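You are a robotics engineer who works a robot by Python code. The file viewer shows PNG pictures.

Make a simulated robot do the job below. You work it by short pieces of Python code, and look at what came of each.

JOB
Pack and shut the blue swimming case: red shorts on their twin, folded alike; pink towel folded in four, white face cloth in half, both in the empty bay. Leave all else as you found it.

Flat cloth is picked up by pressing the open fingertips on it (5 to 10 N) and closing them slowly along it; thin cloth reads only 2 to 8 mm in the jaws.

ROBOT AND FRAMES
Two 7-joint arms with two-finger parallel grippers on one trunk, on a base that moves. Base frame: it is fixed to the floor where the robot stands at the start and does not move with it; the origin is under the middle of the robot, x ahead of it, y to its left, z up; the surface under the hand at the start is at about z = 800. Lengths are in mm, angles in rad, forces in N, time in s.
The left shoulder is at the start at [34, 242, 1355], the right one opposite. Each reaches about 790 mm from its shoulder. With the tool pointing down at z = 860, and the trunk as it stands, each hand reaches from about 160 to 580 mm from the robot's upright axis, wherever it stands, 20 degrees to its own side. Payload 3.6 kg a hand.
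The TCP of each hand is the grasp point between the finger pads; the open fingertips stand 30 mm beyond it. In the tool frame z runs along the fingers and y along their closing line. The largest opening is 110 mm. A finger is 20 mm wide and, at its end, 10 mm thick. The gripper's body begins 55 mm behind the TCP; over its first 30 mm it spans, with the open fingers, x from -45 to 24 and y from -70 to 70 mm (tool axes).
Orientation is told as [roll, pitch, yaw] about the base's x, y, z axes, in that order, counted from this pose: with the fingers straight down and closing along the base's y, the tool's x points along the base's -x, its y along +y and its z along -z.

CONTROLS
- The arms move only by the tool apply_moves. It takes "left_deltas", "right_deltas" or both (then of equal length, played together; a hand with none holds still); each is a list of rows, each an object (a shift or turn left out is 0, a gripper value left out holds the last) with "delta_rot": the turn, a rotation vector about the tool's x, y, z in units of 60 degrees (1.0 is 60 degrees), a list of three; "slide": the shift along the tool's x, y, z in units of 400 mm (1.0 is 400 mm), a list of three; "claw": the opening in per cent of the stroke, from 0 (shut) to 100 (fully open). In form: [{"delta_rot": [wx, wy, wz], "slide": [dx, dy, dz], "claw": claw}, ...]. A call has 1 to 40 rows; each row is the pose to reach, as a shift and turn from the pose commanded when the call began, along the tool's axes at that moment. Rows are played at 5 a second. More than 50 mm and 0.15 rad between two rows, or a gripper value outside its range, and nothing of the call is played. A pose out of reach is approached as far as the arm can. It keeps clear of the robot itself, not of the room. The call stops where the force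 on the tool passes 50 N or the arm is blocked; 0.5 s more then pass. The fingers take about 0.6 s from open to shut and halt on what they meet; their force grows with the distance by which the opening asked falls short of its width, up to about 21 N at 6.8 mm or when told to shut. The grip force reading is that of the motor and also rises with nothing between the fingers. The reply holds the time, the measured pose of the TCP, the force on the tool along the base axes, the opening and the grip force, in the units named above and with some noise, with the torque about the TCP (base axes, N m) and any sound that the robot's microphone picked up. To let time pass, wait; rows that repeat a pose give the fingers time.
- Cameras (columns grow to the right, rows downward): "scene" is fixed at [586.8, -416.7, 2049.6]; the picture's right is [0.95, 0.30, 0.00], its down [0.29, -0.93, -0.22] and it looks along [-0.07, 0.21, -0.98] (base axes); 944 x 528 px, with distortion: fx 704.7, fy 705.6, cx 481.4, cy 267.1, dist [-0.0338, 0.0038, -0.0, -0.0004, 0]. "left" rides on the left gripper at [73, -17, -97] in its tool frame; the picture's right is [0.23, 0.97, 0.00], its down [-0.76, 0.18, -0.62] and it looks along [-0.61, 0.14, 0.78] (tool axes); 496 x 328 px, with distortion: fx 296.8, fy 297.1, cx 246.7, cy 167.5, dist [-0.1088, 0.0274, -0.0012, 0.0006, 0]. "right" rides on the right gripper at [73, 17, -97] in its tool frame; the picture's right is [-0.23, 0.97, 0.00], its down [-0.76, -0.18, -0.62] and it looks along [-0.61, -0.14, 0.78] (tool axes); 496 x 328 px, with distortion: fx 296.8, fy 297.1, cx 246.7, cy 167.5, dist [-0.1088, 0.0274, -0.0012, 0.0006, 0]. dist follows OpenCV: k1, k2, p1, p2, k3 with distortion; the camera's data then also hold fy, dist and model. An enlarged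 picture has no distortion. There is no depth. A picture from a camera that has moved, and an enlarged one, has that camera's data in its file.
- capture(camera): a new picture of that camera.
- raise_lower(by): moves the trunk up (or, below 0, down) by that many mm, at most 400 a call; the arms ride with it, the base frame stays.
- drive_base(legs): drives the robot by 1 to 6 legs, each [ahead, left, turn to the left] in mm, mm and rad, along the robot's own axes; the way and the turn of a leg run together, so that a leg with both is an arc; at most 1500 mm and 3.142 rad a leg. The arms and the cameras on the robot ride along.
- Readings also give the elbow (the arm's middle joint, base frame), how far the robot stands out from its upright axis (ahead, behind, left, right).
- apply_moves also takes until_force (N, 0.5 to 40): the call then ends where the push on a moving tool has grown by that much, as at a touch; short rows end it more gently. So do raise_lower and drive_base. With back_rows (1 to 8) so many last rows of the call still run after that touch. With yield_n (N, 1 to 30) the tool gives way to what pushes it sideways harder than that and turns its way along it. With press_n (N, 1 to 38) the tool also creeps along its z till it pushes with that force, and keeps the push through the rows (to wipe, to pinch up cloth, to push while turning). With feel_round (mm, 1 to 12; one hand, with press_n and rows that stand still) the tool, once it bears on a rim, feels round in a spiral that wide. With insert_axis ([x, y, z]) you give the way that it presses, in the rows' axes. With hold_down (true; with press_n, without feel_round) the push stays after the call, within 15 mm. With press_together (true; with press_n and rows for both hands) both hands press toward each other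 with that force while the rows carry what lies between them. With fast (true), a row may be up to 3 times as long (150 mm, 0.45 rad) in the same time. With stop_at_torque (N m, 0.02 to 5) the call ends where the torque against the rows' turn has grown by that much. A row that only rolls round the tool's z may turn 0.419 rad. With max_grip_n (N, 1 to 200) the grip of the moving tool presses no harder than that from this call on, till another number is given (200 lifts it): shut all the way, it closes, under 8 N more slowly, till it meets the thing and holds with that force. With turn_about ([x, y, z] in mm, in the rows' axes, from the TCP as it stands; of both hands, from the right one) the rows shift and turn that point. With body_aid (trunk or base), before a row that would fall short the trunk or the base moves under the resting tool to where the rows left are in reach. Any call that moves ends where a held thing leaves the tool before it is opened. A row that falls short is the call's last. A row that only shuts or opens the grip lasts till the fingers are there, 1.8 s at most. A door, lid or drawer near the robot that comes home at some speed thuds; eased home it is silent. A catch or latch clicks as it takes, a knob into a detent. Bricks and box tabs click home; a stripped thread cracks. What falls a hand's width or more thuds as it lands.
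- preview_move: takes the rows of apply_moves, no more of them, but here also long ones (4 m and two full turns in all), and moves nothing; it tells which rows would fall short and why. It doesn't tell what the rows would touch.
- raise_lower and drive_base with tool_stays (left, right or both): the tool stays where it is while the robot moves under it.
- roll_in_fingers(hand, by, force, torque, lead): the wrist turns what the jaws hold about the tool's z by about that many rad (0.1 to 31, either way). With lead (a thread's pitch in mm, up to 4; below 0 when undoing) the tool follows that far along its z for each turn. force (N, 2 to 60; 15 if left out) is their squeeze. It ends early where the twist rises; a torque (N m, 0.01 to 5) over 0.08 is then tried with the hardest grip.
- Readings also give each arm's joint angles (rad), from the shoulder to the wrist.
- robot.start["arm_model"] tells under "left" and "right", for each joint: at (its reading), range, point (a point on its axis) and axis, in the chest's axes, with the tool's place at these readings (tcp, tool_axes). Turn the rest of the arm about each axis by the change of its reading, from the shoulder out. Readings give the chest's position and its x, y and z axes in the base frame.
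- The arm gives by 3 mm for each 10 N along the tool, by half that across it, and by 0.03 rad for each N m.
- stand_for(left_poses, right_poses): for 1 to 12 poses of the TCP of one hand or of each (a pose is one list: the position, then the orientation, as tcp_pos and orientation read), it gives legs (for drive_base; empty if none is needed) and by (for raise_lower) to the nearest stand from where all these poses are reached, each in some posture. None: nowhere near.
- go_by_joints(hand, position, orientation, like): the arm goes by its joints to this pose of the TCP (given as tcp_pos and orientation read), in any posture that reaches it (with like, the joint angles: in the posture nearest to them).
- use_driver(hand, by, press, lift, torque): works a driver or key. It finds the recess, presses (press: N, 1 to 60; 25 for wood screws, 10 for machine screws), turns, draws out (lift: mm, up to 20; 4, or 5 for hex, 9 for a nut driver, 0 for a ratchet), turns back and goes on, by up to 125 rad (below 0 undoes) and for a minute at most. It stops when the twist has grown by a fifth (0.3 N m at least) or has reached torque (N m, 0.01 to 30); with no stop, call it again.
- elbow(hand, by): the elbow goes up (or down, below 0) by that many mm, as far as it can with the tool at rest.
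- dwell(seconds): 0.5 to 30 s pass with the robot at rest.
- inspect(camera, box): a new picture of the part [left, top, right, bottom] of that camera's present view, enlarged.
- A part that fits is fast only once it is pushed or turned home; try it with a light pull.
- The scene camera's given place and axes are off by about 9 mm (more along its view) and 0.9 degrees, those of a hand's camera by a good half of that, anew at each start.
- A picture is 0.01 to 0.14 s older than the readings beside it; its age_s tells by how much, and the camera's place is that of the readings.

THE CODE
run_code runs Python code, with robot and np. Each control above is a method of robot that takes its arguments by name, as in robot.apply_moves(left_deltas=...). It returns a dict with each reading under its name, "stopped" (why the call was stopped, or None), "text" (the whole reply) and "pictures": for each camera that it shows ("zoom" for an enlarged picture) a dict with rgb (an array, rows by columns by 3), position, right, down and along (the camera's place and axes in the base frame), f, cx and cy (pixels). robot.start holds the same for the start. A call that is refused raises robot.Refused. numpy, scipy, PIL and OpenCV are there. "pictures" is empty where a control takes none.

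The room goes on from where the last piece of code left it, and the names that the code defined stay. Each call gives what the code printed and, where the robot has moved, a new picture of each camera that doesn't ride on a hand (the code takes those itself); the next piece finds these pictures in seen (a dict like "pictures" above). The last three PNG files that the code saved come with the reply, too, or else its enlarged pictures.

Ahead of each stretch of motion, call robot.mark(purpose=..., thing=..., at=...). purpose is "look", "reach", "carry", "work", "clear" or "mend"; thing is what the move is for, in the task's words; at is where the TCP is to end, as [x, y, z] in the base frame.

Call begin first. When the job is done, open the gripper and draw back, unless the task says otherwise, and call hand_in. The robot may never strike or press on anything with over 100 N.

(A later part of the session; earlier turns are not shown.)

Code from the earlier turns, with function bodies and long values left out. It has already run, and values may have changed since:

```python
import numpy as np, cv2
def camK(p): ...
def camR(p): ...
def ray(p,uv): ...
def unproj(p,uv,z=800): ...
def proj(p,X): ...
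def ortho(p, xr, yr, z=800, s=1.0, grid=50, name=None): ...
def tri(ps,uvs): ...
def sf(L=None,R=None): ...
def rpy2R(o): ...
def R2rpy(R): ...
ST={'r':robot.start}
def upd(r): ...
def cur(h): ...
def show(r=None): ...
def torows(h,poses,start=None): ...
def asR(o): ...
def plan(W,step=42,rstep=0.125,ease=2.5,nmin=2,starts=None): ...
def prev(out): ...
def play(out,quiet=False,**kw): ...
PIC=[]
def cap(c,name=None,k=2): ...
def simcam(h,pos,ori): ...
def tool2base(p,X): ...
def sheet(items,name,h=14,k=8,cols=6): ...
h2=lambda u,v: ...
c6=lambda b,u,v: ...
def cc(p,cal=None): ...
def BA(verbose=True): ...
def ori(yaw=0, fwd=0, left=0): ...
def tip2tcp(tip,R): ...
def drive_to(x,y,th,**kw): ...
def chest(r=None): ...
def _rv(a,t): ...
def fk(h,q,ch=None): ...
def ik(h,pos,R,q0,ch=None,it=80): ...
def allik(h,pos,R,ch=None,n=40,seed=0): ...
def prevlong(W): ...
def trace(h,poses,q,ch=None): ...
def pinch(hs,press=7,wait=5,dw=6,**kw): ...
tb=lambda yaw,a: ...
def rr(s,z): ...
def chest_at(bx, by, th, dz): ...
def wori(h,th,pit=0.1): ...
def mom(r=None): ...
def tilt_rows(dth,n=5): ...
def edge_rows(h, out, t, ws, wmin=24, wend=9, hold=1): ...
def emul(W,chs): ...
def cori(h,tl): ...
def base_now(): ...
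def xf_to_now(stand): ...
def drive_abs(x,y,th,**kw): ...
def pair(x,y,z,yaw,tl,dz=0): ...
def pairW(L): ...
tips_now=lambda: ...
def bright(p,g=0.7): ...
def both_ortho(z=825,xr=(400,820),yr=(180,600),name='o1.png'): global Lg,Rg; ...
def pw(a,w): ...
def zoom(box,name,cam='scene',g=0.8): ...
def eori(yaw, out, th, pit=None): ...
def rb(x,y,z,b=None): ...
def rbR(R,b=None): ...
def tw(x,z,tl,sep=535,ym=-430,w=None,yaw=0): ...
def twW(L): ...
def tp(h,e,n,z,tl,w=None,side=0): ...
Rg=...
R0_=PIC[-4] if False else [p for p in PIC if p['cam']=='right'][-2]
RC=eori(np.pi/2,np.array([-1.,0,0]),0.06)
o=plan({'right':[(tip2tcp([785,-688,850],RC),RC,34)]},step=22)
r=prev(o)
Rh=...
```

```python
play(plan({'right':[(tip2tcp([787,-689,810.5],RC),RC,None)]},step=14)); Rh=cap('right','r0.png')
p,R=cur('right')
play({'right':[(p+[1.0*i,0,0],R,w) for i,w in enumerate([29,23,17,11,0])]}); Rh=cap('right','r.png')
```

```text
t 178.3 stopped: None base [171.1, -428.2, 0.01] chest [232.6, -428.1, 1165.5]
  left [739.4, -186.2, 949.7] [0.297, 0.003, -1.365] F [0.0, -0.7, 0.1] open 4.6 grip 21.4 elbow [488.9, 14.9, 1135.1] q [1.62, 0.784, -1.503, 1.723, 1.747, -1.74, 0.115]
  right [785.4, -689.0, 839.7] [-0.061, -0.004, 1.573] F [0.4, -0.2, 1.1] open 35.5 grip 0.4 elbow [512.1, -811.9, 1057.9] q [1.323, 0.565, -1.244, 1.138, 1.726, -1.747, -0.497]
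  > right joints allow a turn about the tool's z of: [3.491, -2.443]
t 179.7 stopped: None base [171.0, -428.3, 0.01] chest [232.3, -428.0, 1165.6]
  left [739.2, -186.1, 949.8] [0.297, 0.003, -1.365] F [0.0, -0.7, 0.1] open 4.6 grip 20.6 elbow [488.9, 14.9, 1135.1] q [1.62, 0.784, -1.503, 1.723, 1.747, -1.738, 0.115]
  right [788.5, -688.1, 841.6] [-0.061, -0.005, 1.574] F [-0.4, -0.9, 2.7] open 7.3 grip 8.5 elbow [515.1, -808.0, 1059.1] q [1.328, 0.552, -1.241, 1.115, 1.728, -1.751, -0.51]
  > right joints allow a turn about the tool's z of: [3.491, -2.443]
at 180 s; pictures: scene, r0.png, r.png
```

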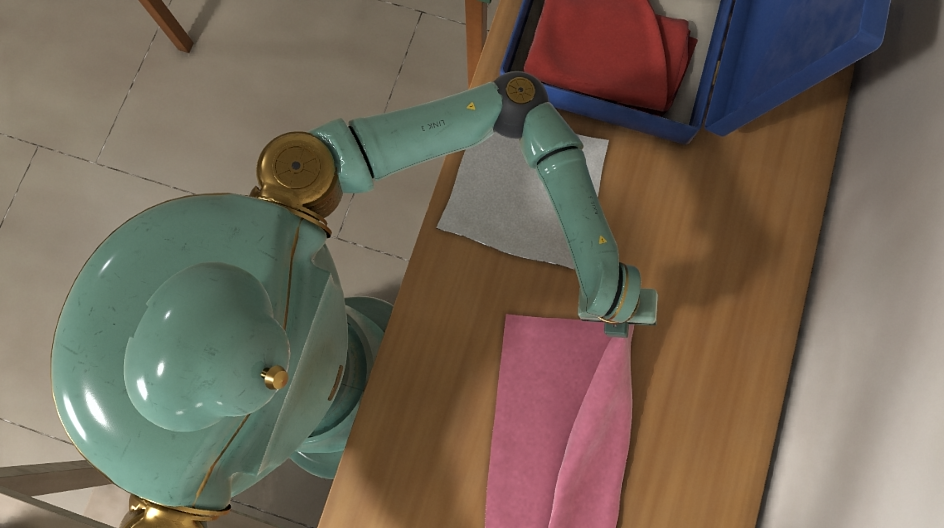

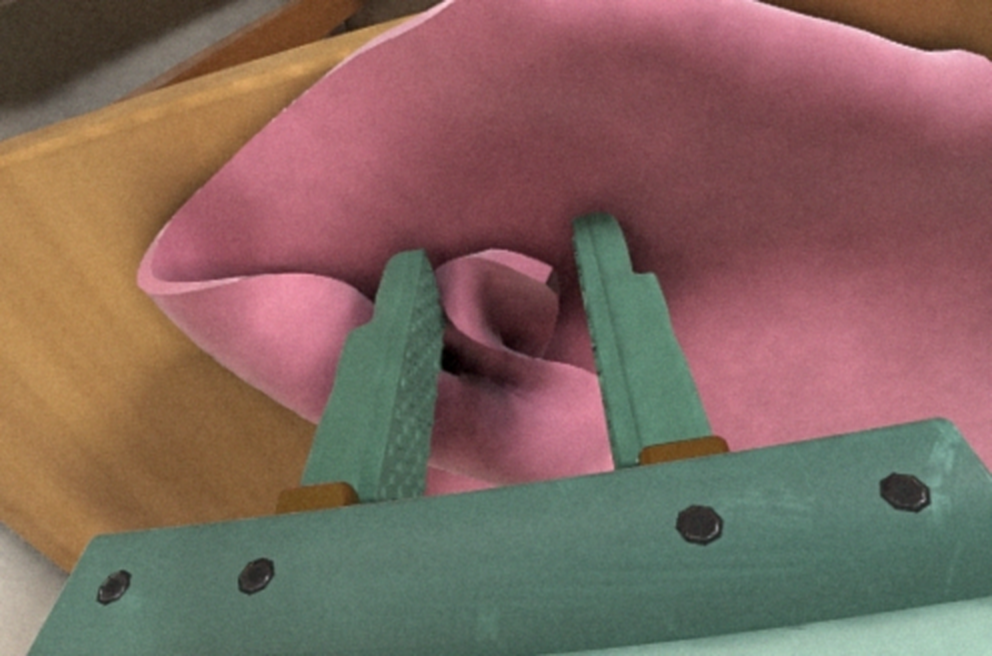

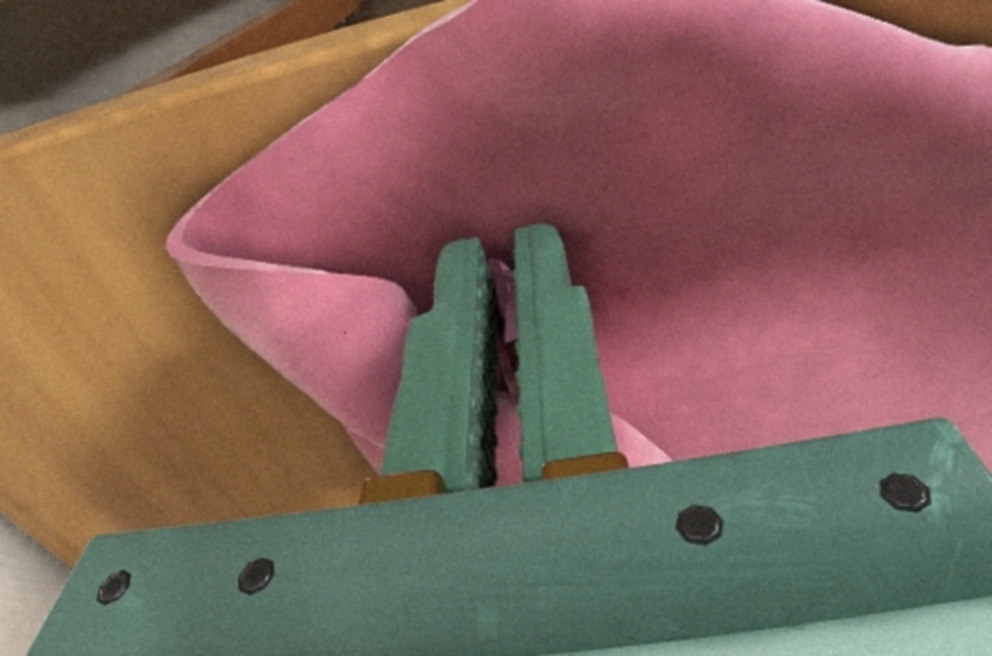

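```python
robot.mark(purpose='mend',thing='pink towel',at=[690,-690,1210])
l1=tw(715,935,0.2,515,-430)[0]; r1=(tip2tcp([775,-690,870],ori(np.pi/2,0.1)),ori(np.pi/2,0.1),0)
l2,r2=tw(680,955,0.2,520,-422,w=None)
o=plan({'left':[l1,l2],'right':[r1,(r2[0],r2[1],0)]},step=24); 
o['right']=[(p,R,0) for p,R,w in o['right']]
r=prev(o)
if 'every row' in r['text']:
    play(o); Rh=cap('right','r0.png')
    if ST['r']['right_opening']>2.5:
        r=upd(robot.raise_lower(by=235)); show(r); Lg=cap('left','l.png'); Rg=cap('right','r.png')
```

```text
10 rows; every row is in reach
t 182.2 stopped: None base [171.0, -428.2, 0.01] chest [233.6, -428.3, 1162.6]
  left [673.4, -161.8, 983.7] [0.202, -0.002, -1.566] F [0.2, -0.9, -0.2] open 4.6 grip 20.5 elbow [446.9, 57.9, 1151.9] q [1.689, 0.983, -1.47, 1.955, 1.977, -1.836, -0.023]
  right [675.0, -681.5, 982.4] [-0.193, 0.006, 1.567] F [0.3, 0.1, -0.1] open 7.1 grip 8.1 elbow [458.9, -905.0, 1129.0] q [1.557, 0.946, -1.307, 1.958, 1.995, -1.972, 0.065]
  > left joints allow a turn about the tool's z of: [3.142, -3.142]
  > right joints allow a turn about the tool's z of: [2.967, -3.491]
t 186.3 stopped: None base [171.1, -428.2, 0.01] chest [181.2, -428.3, 1398.2]
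  left [673.4, -162.0, 1217.8] [0.208, 0.0, -1.572] F [0.0, -0.7, -0.4] open 4.6 grip 20.7 elbow [421.0, 32.9, 1379.0] q [1.487, 0.864, -1.405, 1.724, 1.943, -1.847, -0.145]
  right [674.7, -681.3, 1217.1] [-0.201, 0.001, 1.567] F [-0.1, 0.5, -0.6] open 7.1 grip 7.6 elbow [430.9, -882.9, 1374.1] q [1.464, 0.843, -1.374, 1.728, 1.95, -1.89, -0.093]
at 187 s; pictures: scene, r0.png, l.png, r.png
```

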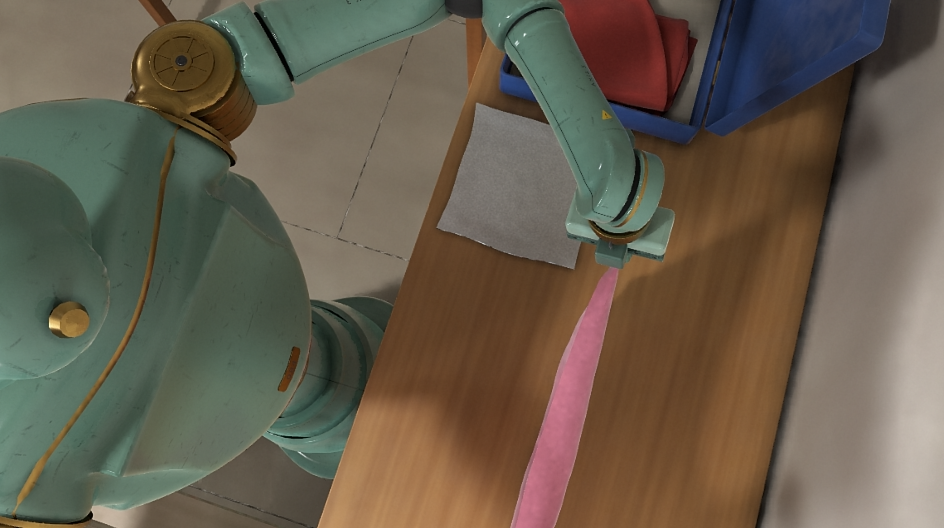

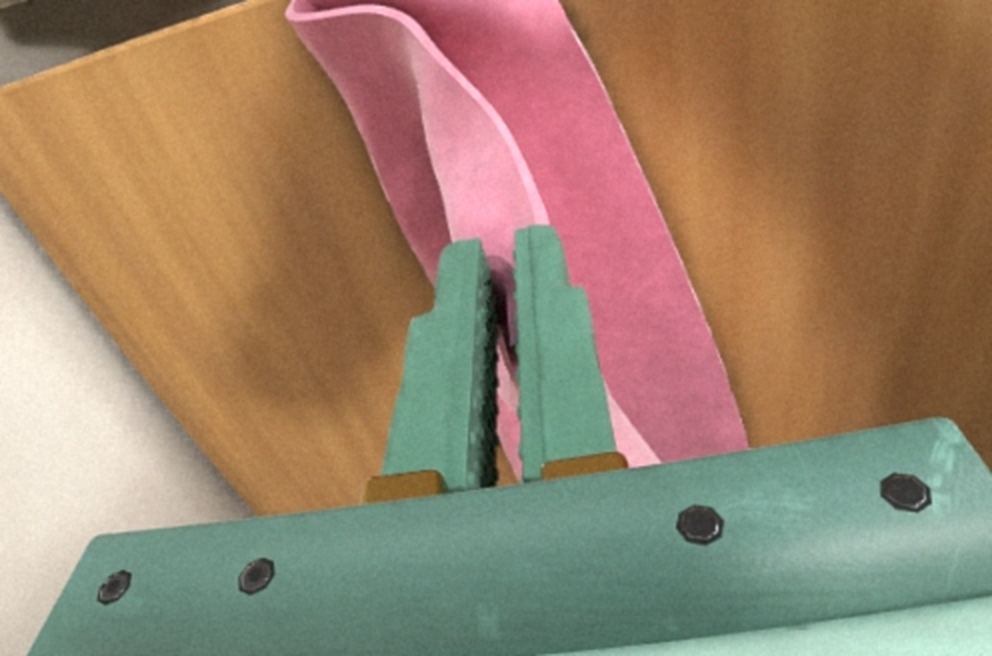

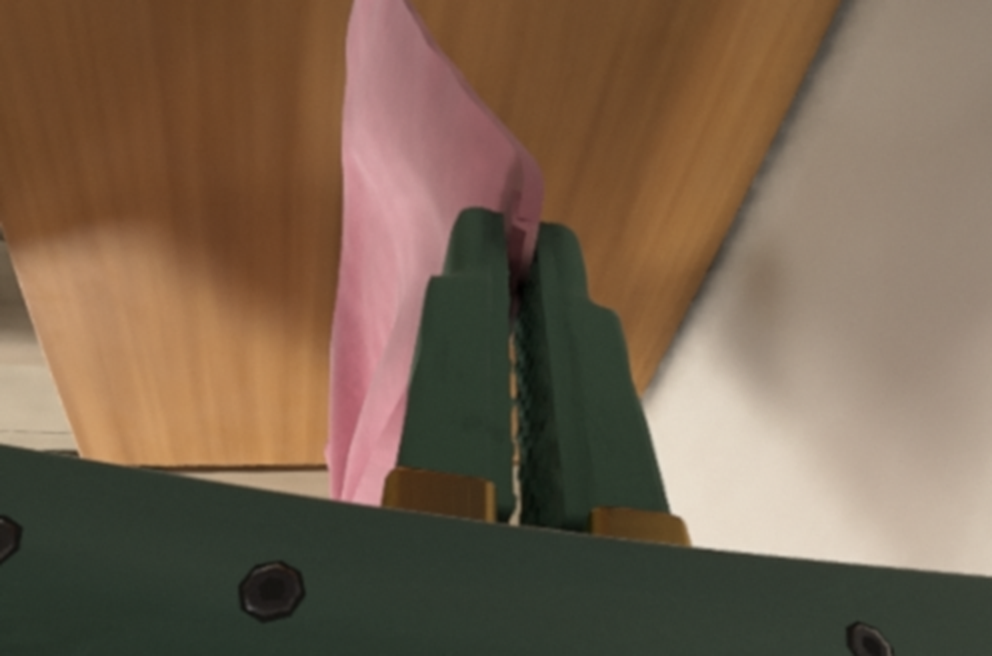

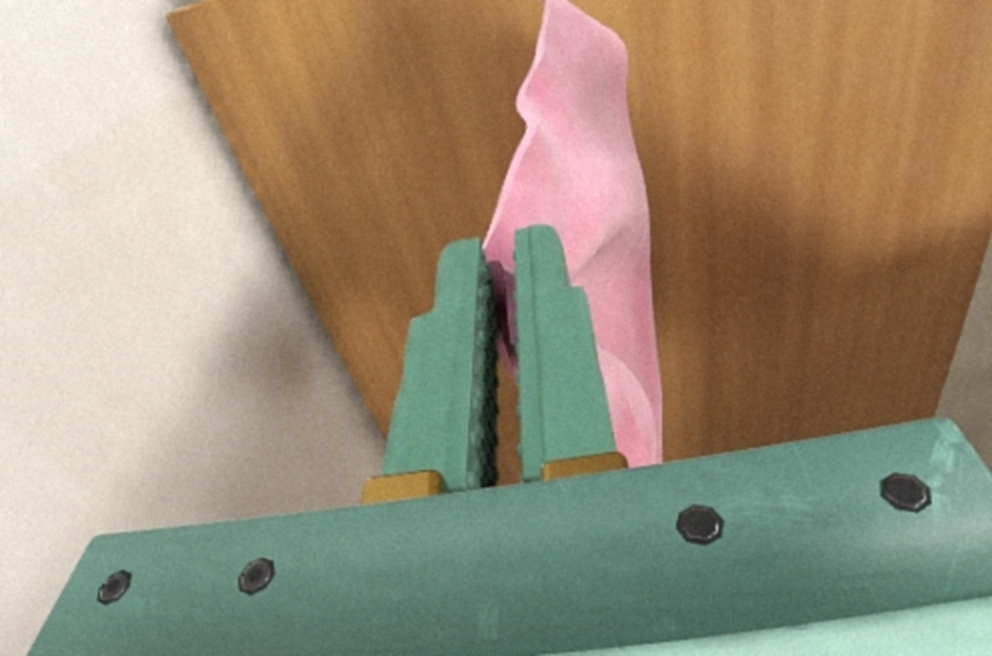

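```python
pL,RL=cur('left'); pR,RR=cur('right'); yb=np.array([0,1.,0])
o={'left':[(pL+yb*s,RL,None) for s in np.arange(1,8)*2.8],'right':[(pR-yb*s,RR,None) for s in np.arange(1,8)*2.8]}
robot.mark(purpose='work',thing='pink towel',at=[620,-690,845])
play(o,until_force=1.0); t=tips_now(); print('sep',np.linalg.norm(t[0]-t[1]),t); Lg=cap('left','l.png'); Rg=cap('right','r.png')
```

```text
t 188.8 stopped: stopped in row 6 (left hand): the force on the tool changed by as much as was asked; the commanded pose now lies on the row's line, as far along as the tool got base [171.1, -428.2, 0.01] chest [181.3, -428.2, 1398.3]
  left [673.8, -150.7, 1218.7] [0.209, -0.002, -1.571] F [-0.1, -1.0, -0.4] open 4.6 grip 20.4 elbow [416.0, 39.1, 1379.2] q [1.484, 0.888, -1.396, 1.721, 1.946, -1.845, -0.175]
  right [675.4, -693.0, 1217.8] [-0.201, 0.001, 1.567] F [0.2, 0.5, -0.9] open 7.1 grip 8.2 elbow [425.0, -887.9, 1374.1] q [1.459, 0.867, -1.365, 1.723, 1.951, -1.887, -0.124]
  > left joints allow a turn about the tool's z of: [2.967, -3.316]
  > right joints allow a turn about the tool's z of: [3.316, -2.967]
  > stopped in row 6 (left hand): the force on the tool changed by as much as was asked; the commanded pose now lies on the row's line, as far along as the tool got
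sep 542.2947195301314 [array([ 680. , -150.8, 1189.4]), array([ 681.4, -693.1, 1188.4])]
at 189 s; pictures: scene, l.png, r.png
```

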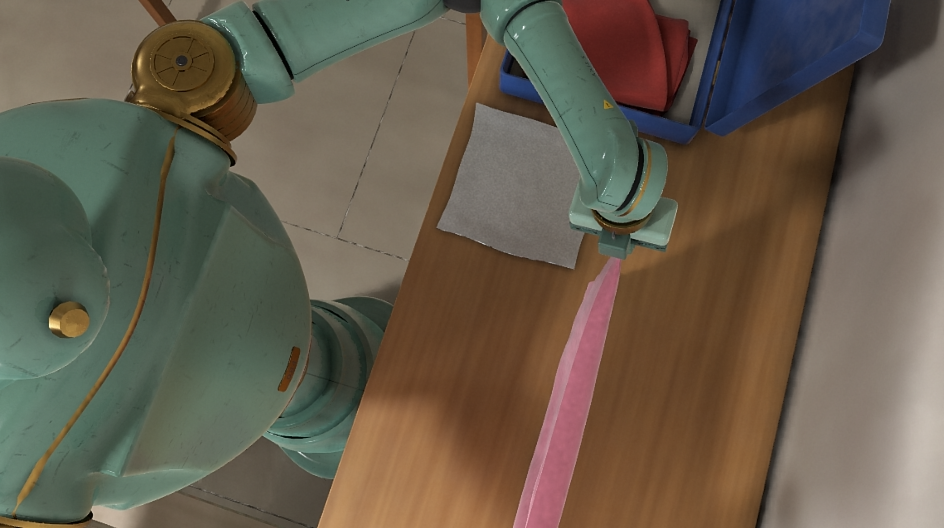

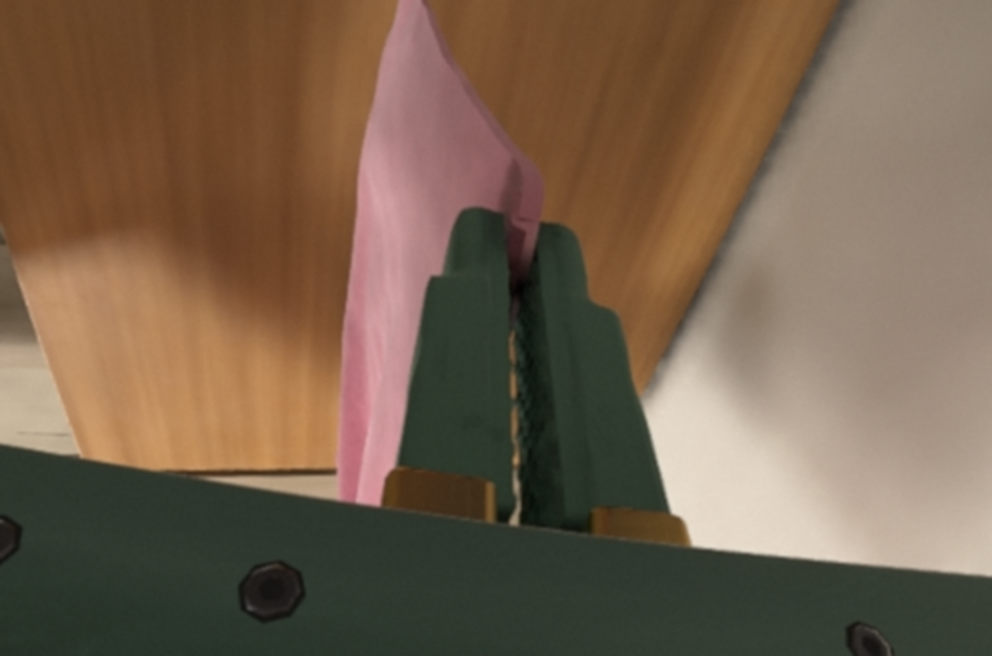

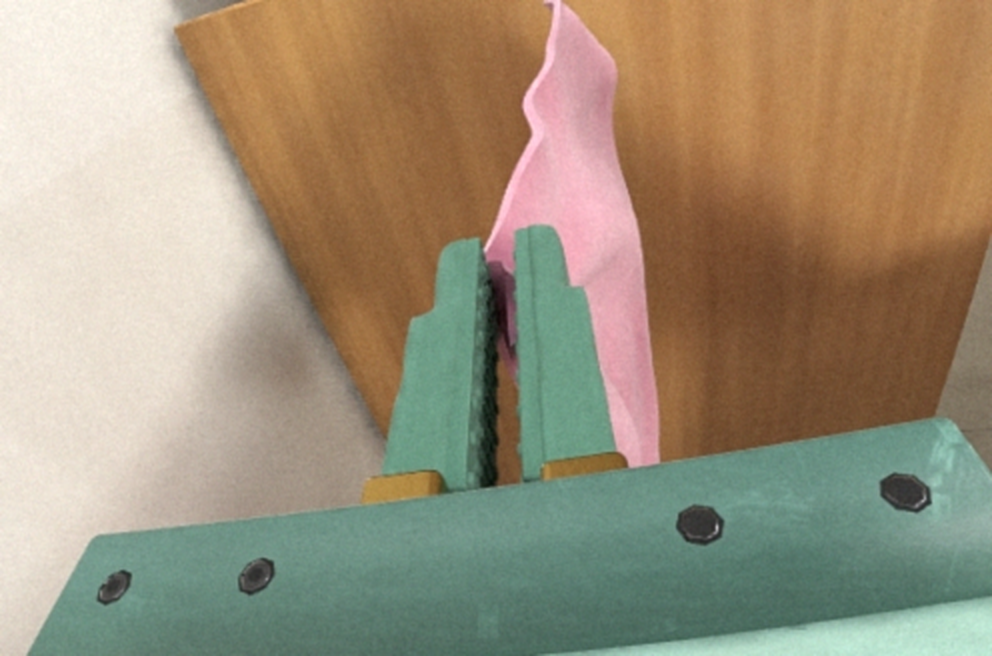

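```python
SP=545; YM=-424
o=plan(twW([(600,1188,0.1,SP,YM),(548,1165,0.0,SP,YM),(568,1120,0.0,SP,YM),(640,1075,0.1,SP,YM),(720,1032,0.25,SP,YM),(770,995,0.35,SP,YM)]),step=26,rstep=0.08); r=prev(o)
if 'every row' in r['text']:
    play(o); Lg=cap('left','l.png'); Rg=cap('right','r.png'); S=cap('scene'); ortho(cc(S),(450,900),(-750,-50),z=803,s=1.8,name='o1.png')
```

```text
18 rows; every row is in reach
t 194.7 stopped: None base [171.0, -428.2, 0.01] chest [181.2, -428.3, 1398.3]
  left [758.2, -150.7, 1022.4] [0.337, 0.007, -1.576] F [-0.1, -1.3, -0.2] open 4.6 grip 21.3 elbow [443.0, -31.0, 1277.9] q [1.117, 0.607, -1.377, 1.159, 1.386, -1.244, -0.611]
  right [758.3, -696.6, 1023.1] [-0.34, 0.002, 1.571] F [0.2, 0.9, 0.3] open 6.9 grip 7.7 elbow [445.0, -825.1, 1274.0] q [1.098, 0.613, -1.347, 1.187, 1.363, -1.267, -0.572]
  > left joints allow a turn about the tool's z of: [2.443, -3.665]
  > right joints allow a turn about the tool's z of: [3.665, -2.443]
at 195 s; pictures: scene, l.png, r.png, o1.png
```

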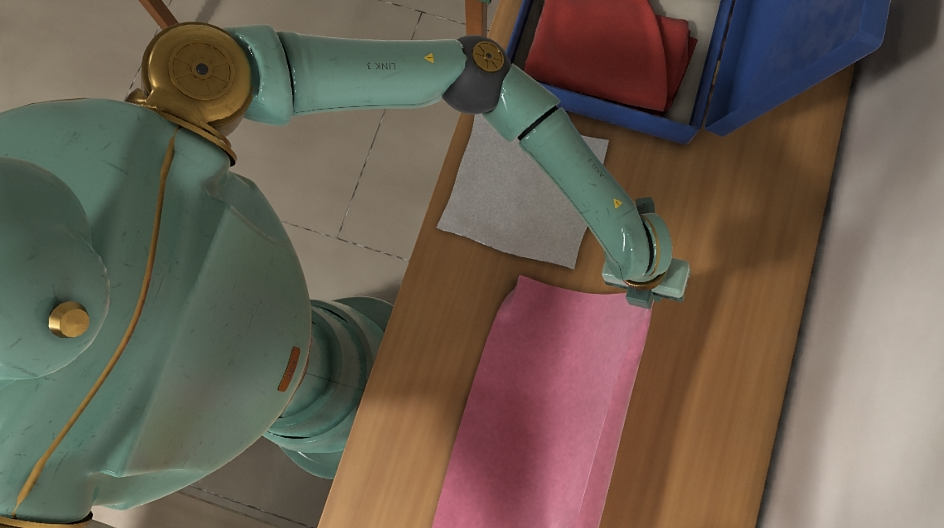

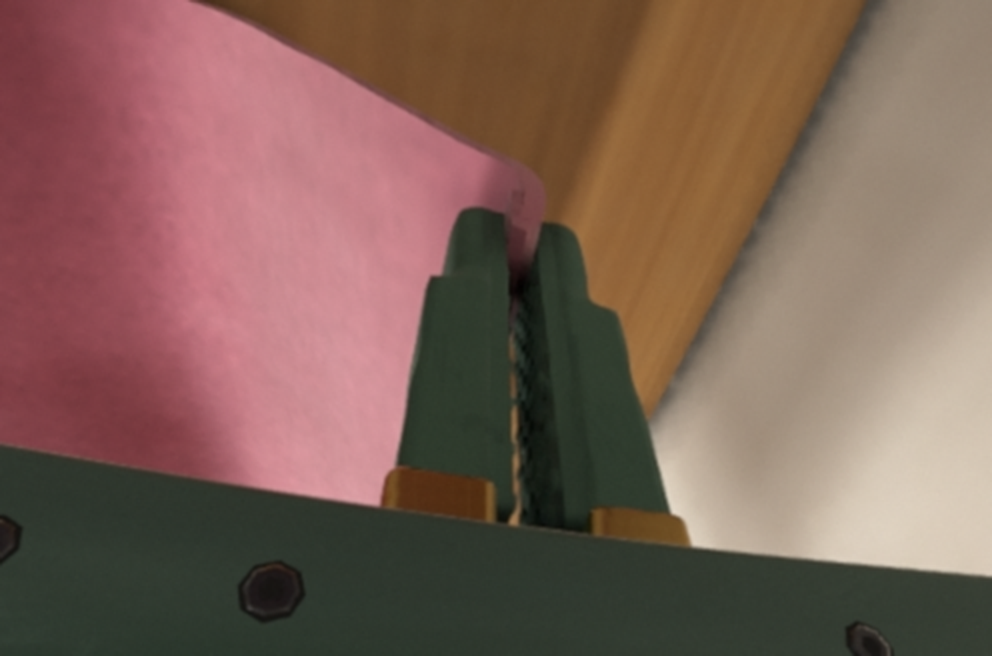

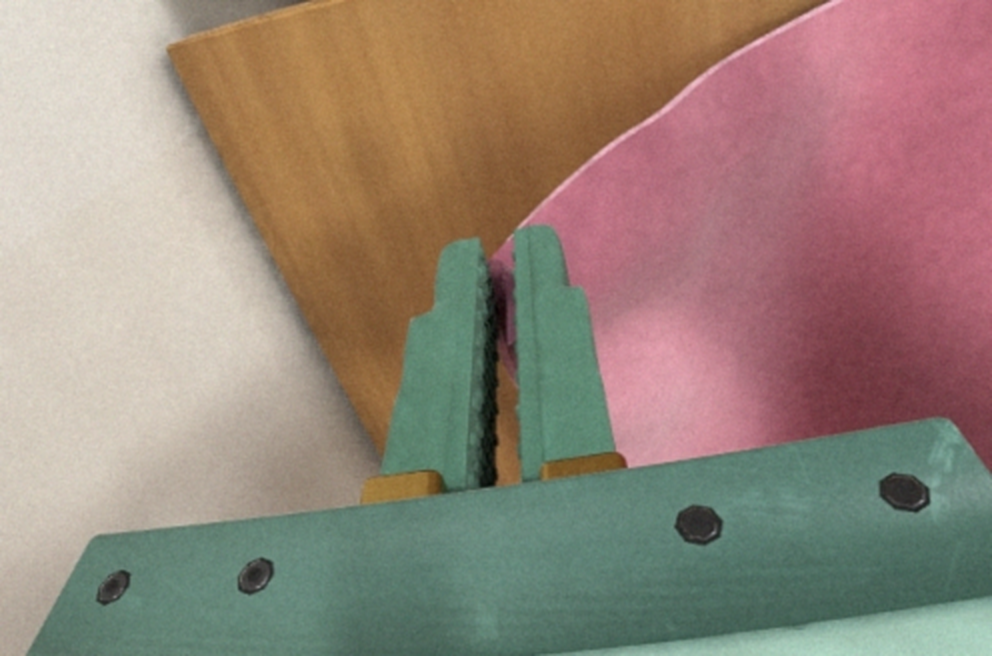

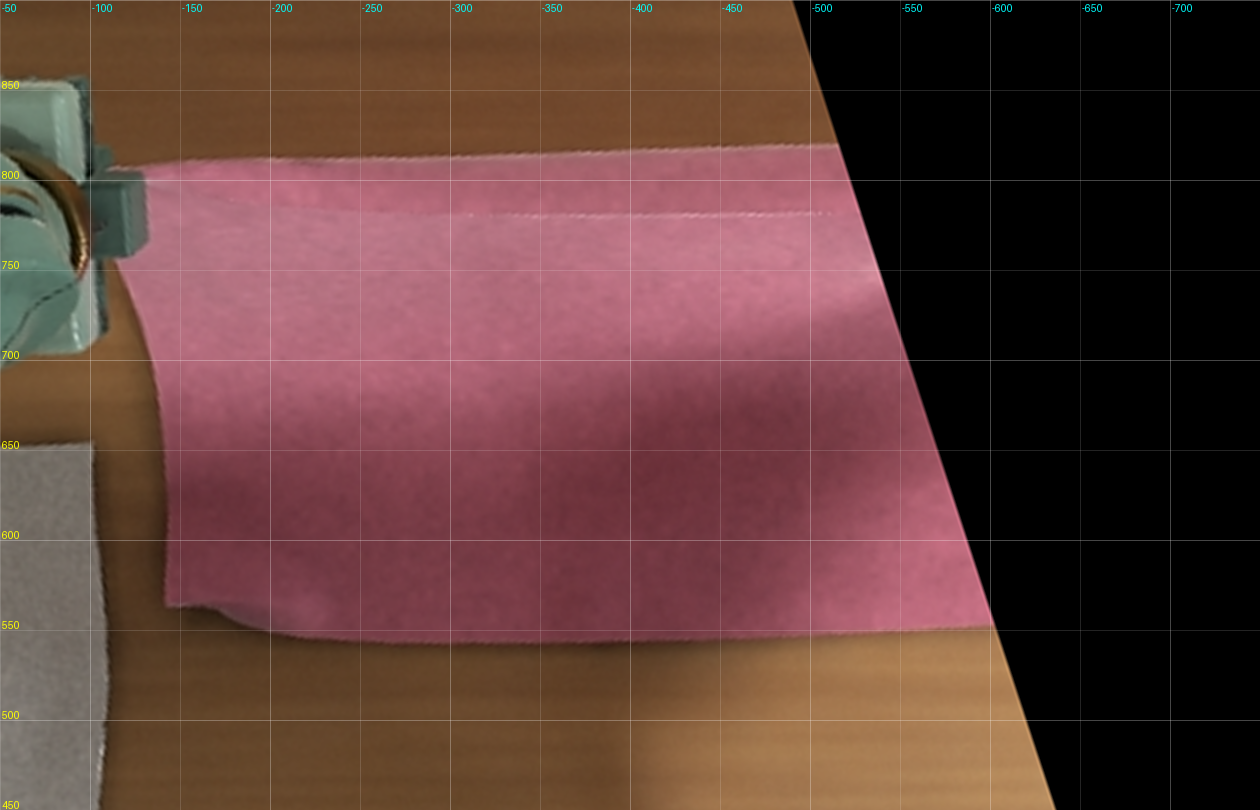

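```python
o=plan(twW([(757,965,0.3,SP,YM),(718,945,0.2,SP,YM),(662,908,0.08,SP,YM),(614,862,-0.05,SP,YM)]),step=24,rstep=0.08); r=prev(o)
if 'every row' in r['text']:
    play(o); Lg=cap('left','l.png'); Rg=cap('right','r.png'); S=cap('scene'); ortho(cc(S),(450,900),(-750,-50),z=803,s=1.8,name='o1.png')
```

```text
10 rows; every row is in reach
t 197.8 stopped: None base [171.1, -428.3, 0.01] chest [181.0, -428.5, 1398.7]
  left [615.8, -152.9, 891.6] [-0.038, -0.005, -1.562] F [0.4, -0.7, -0.1] open 4.6 grip 21.0 elbow [407.3, -26.1, 1229.0] q [0.904, 0.627, -1.478, 1.185, 1.538, -1.304, -0.576]
  right [615.9, -696.3, 890.6] [0.046, -0.002, 1.567] F [0.4, 0.2, -0.1] open 6.9 grip 7.2 elbow [410.1, -828.0, 1225.0] q [0.885, 0.623, -1.45, 1.196, 1.524, -1.328, -0.553]
  > left joints allow a turn about the tool's z of: [2.269, -3.491]
  > right joints allow a turn about the tool's z of: [3.491, -2.443]
at 198 s; pictures: scene, l.png, r.png, o1.png
```

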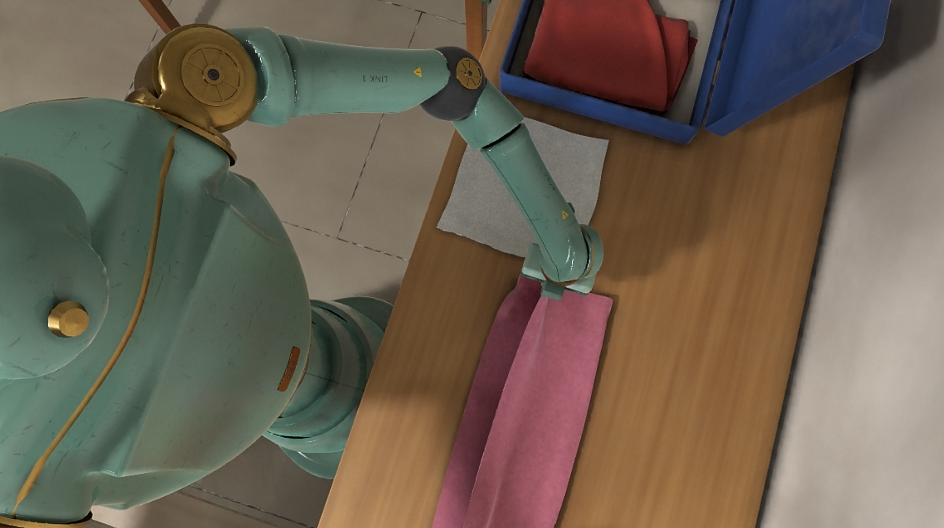

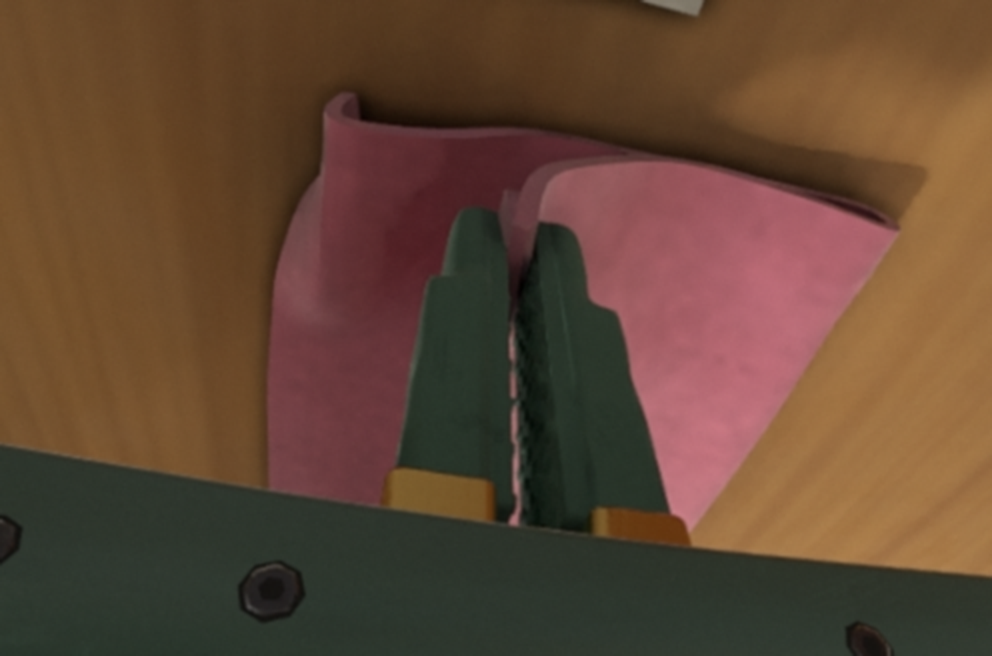

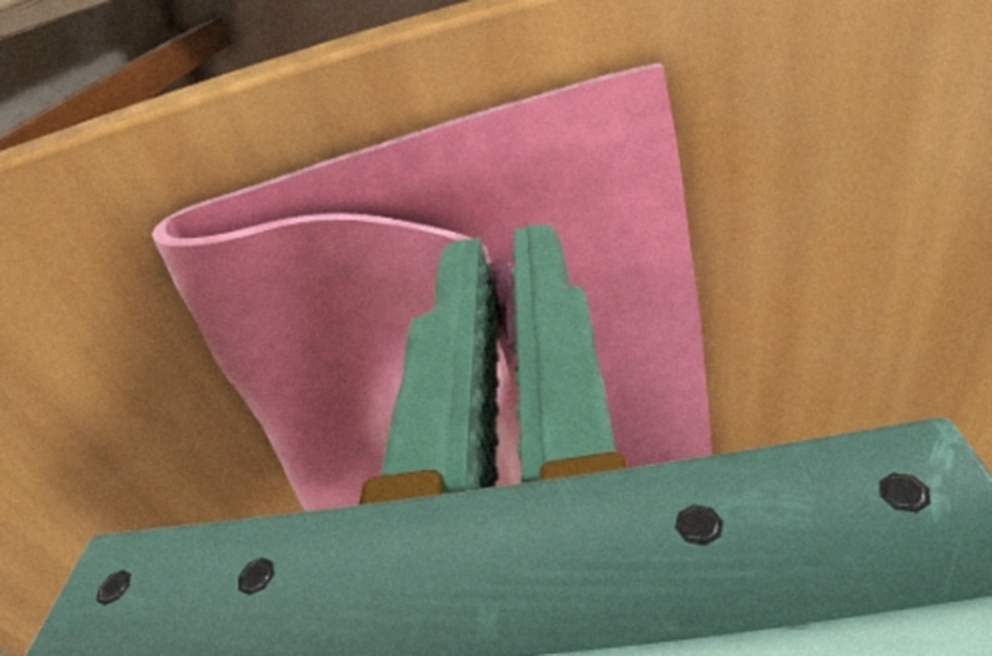

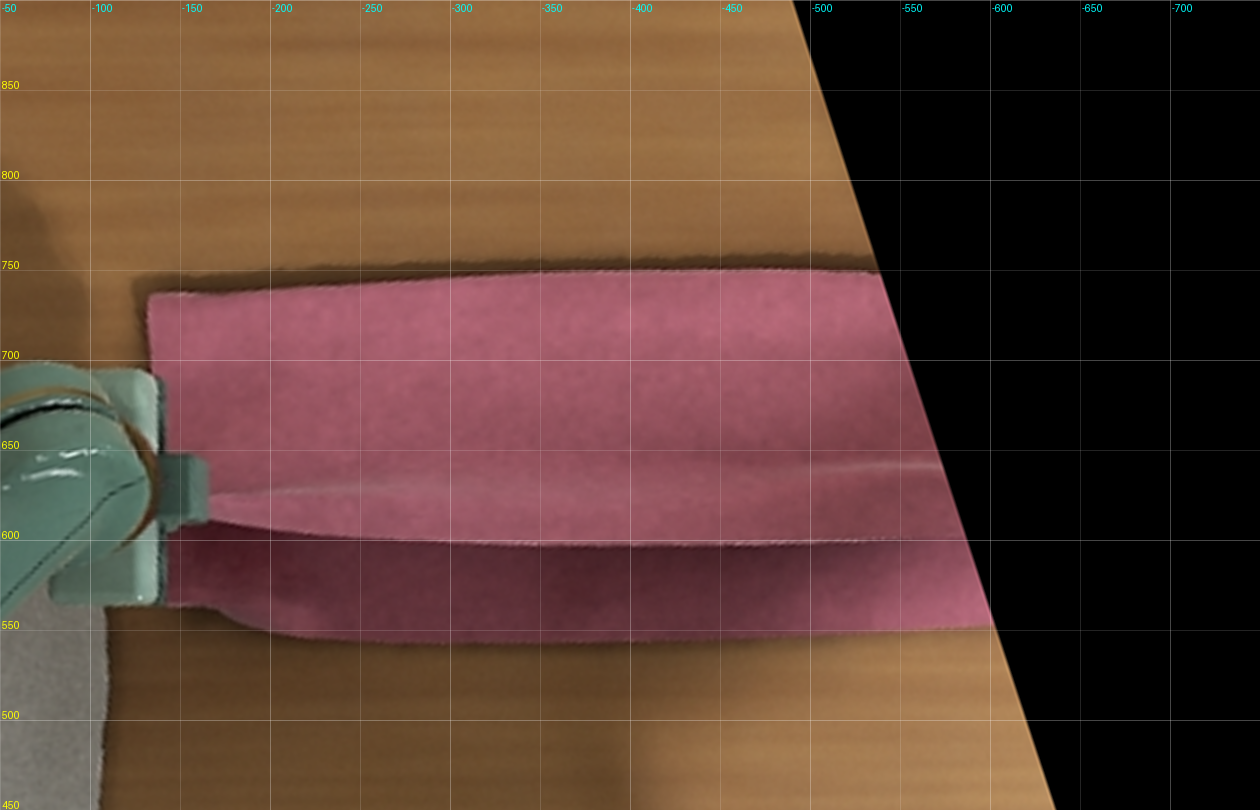

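```python
D_=unproj(cc(Rg),[h2(663,65),h2(712,455),h2(420,130),h2(160,222)],z=804); print(D_)
print(unproj(cc(Lg),[h2(345,95),h2(500,128),h2(268,400)],z=808))
dx,dy=D_[0,:2]
def tq(h,x,y,z,tl,w=None):
    R=ori(-np.pi/2 if h=='left' else np.pi/2,tl); return (tip2tcp([x,y,z],R),R,w)
yl,yr=-156,dy+10
xl,xr=590,dx+40
o=plan({'left':[tq('left',xl-6,yl,842,-0.1),tq('left',xl,yl,816,-0.1)],'right':[tq('right',xr-6,yr,842,-0.1),tq('right',xr,yr,817,-0.1)]},step=14); r=prev(o)
print(xr,yr)
if 'every row' in r['text'] and abs(yr+700)<15:
    play(o); Lg=cap('left','l.png'); Rg=cap('right','r.png'); S=cap('scene'); ortho(cc(S),(450,900),(-750,-50),z=806,s=1.8,name='o1.png')
```

```text
[[ 558.8 -718.2  804. ]
 [ 545.6 -532.   804. ]
 [ 635.4 -716.3  804. ]
 [ 732.4 -709.5  804. ]]
[[ 564.5 -144.9  808. ]
 [ 608.9 -143.8  808. ]
 [ 543.  -274.5  808. ]]
7 rows; every row is in reach
598.8384019453683 -708.2169381498245
t 199.8 stopped: None base [171.0, -428.2, 0.01] chest [180.9, -428.3, 1398.7]
  left [593.3, -156.0, 845.7] [-0.104, 0.004, -1.576] F [-0.3, -0.8, 0.2] open 4.6 grip 20.9 elbow [403.9, -49.8, 1204.9] q [0.833, 0.539, -1.482, 1.025, 1.541, -1.264, -0.67]
  right [602.3, -708.1, 847.4] [0.101, 0.0, 1.574] F [0.0, 0.2, 0.5] open 6.9 grip 7.2 elbow [406.9, -806.9, 1204.9] q [0.822, 0.548, -1.44, 0.998, 1.543, -1.269, -0.709]
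  > left joints allow a turn about the tool's z of: [2.269, -3.665]
  > right joints allow a turn about the tool's z of: [3.665, -2.269]
at 200 s; pictures: scene, l.png, r.png, o1.png
```

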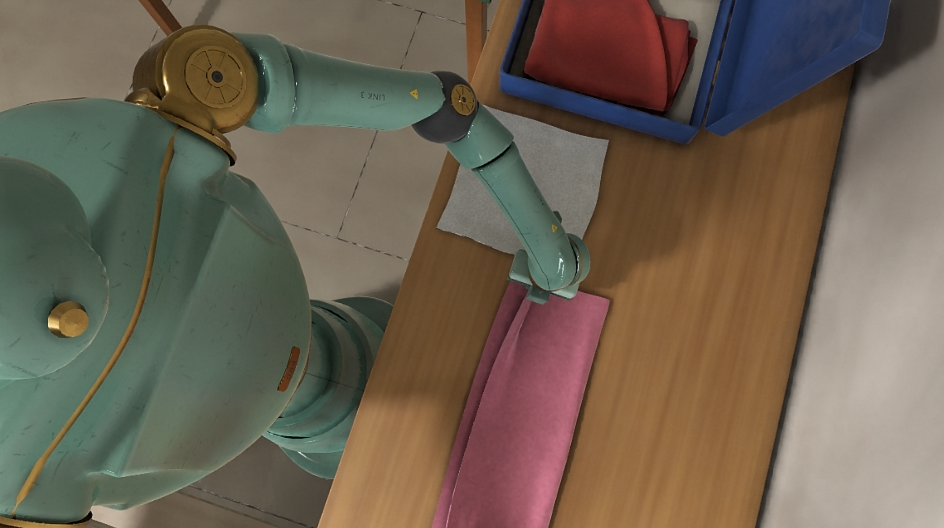

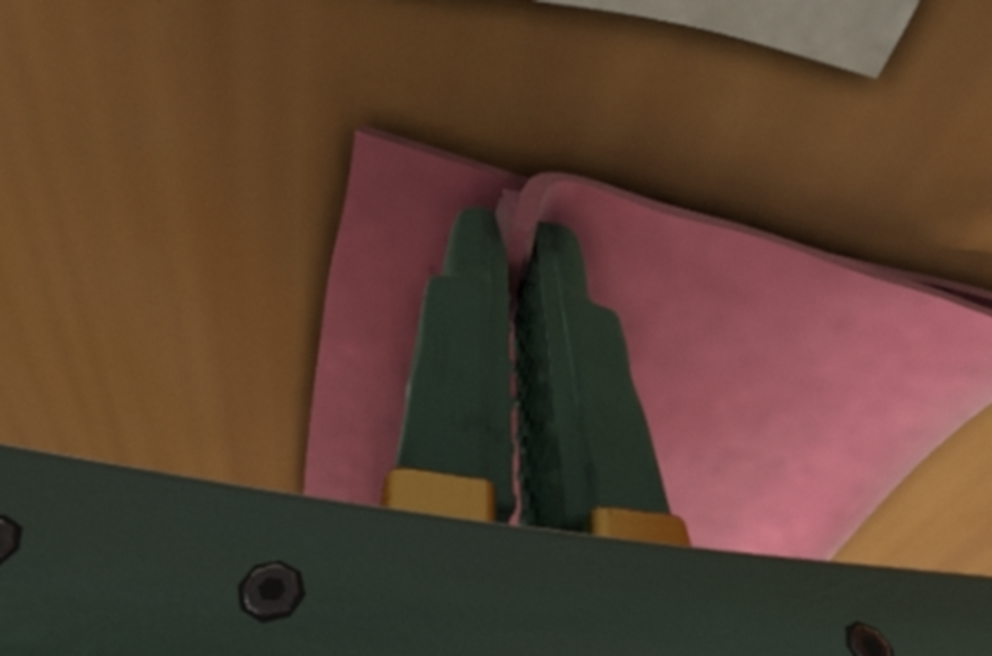

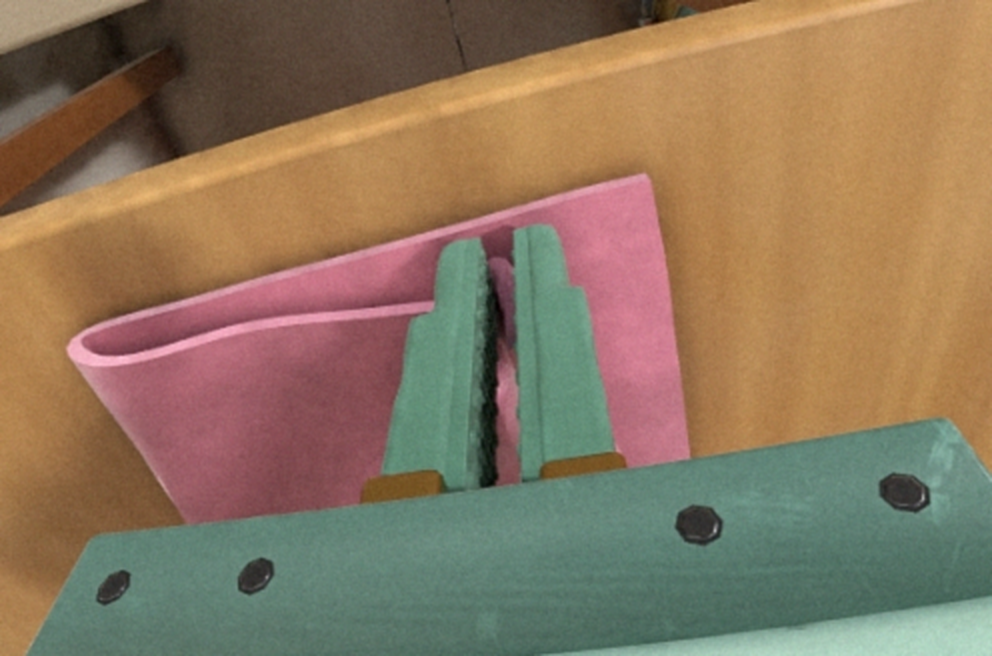

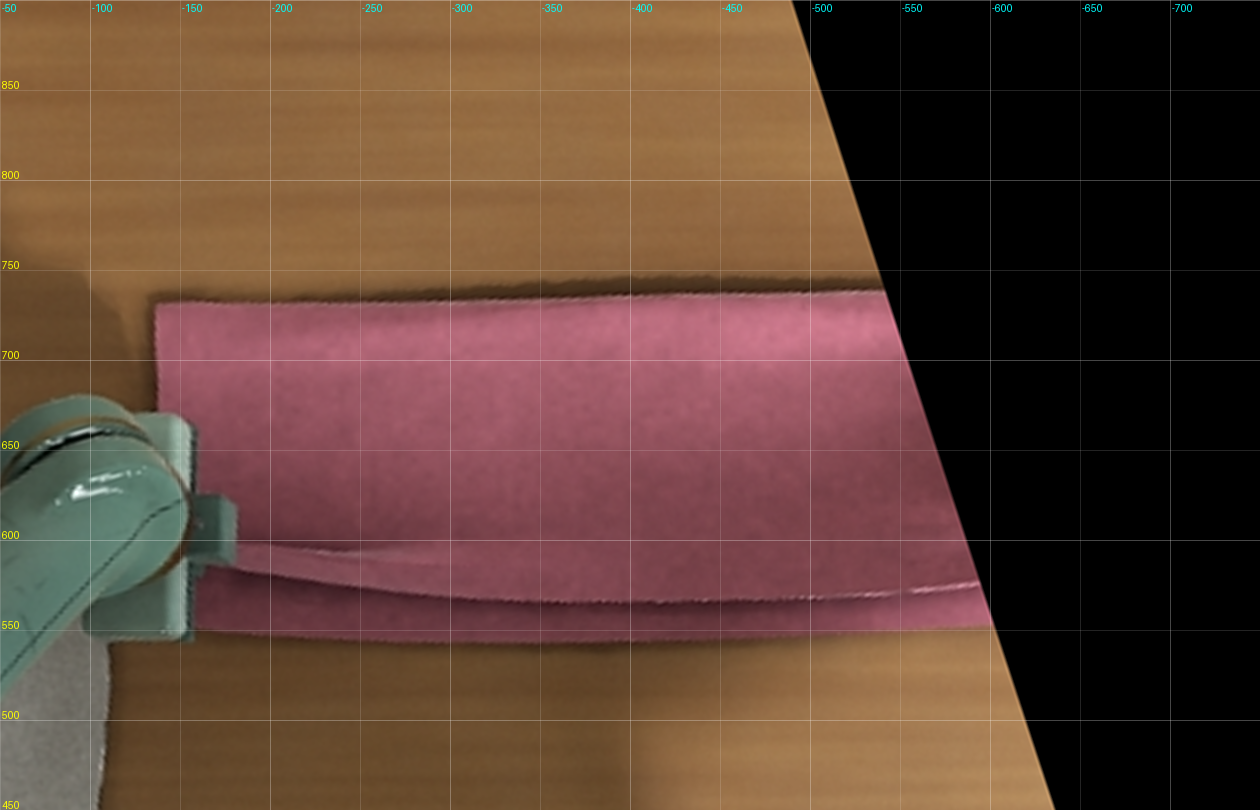

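```python
robot.mark(purpose='clear',thing='pink towel',at=[600,-160,930])
def rel(h,x,y,z):
    return [tq(h,x-6,y,z-1,-0.1,0),tq(h,x-12,y,z-2,-0.1,18),tq(h,x-20,y,z-1,-0.1,34),tq(h,x-27,y,z+2,-0.08,50),tq(h,x-28,y,z+18,-0.05,56),tq(h,x-22,y,z+50,0,56),tq(h,x-12,y,z+82,0.03,56),tq(h,x-6,y,z+98,0.05,56)]
o={'left':rel('left',xl,yl,816),'right':rel('right',xr,yr,817)}; r=prev(o)
if 'every row' in r['text']:
    play(o); Lg=cap('left','l.png'); Rg=cap('right','r.png'); S=cap('scene'); ortho(cc(S),(450,900),(-750,-50),z=806,s=1.8,name='o1.png')
```

```text
8 rows; every row is in reach
t 202.1 stopped: None base [171.0, -428.2, 0.01] chest [181.0, -428.4, 1398.2]
  left [582.1, -155.4, 944.3] [0.049, -0.004, -1.569] F [0.0, -0.5, 0.1] open 56.5 grip 0.2 elbow [382.0, 25.0, 1257.0] q [0.934, 0.831, -1.504, 1.609, 1.429, -1.347, -0.318]
  right [591.6, -708.6, 945.0] [-0.052, -0.002, 1.573] F [0.1, -0.1, -0.4] open 56.1 grip 0.1 elbow [381.0, -882.2, 1253.1] q [0.892, 0.84, -1.431, 1.585, 1.433, -1.372, -0.358]
  > left joints allow a turn about the tool's z of: [2.618, -3.316]
  > right joints allow a turn about the tool's z of: [3.316, -2.618]
at 202 s; pictures: scene, l.png, r.png, o1.png
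```

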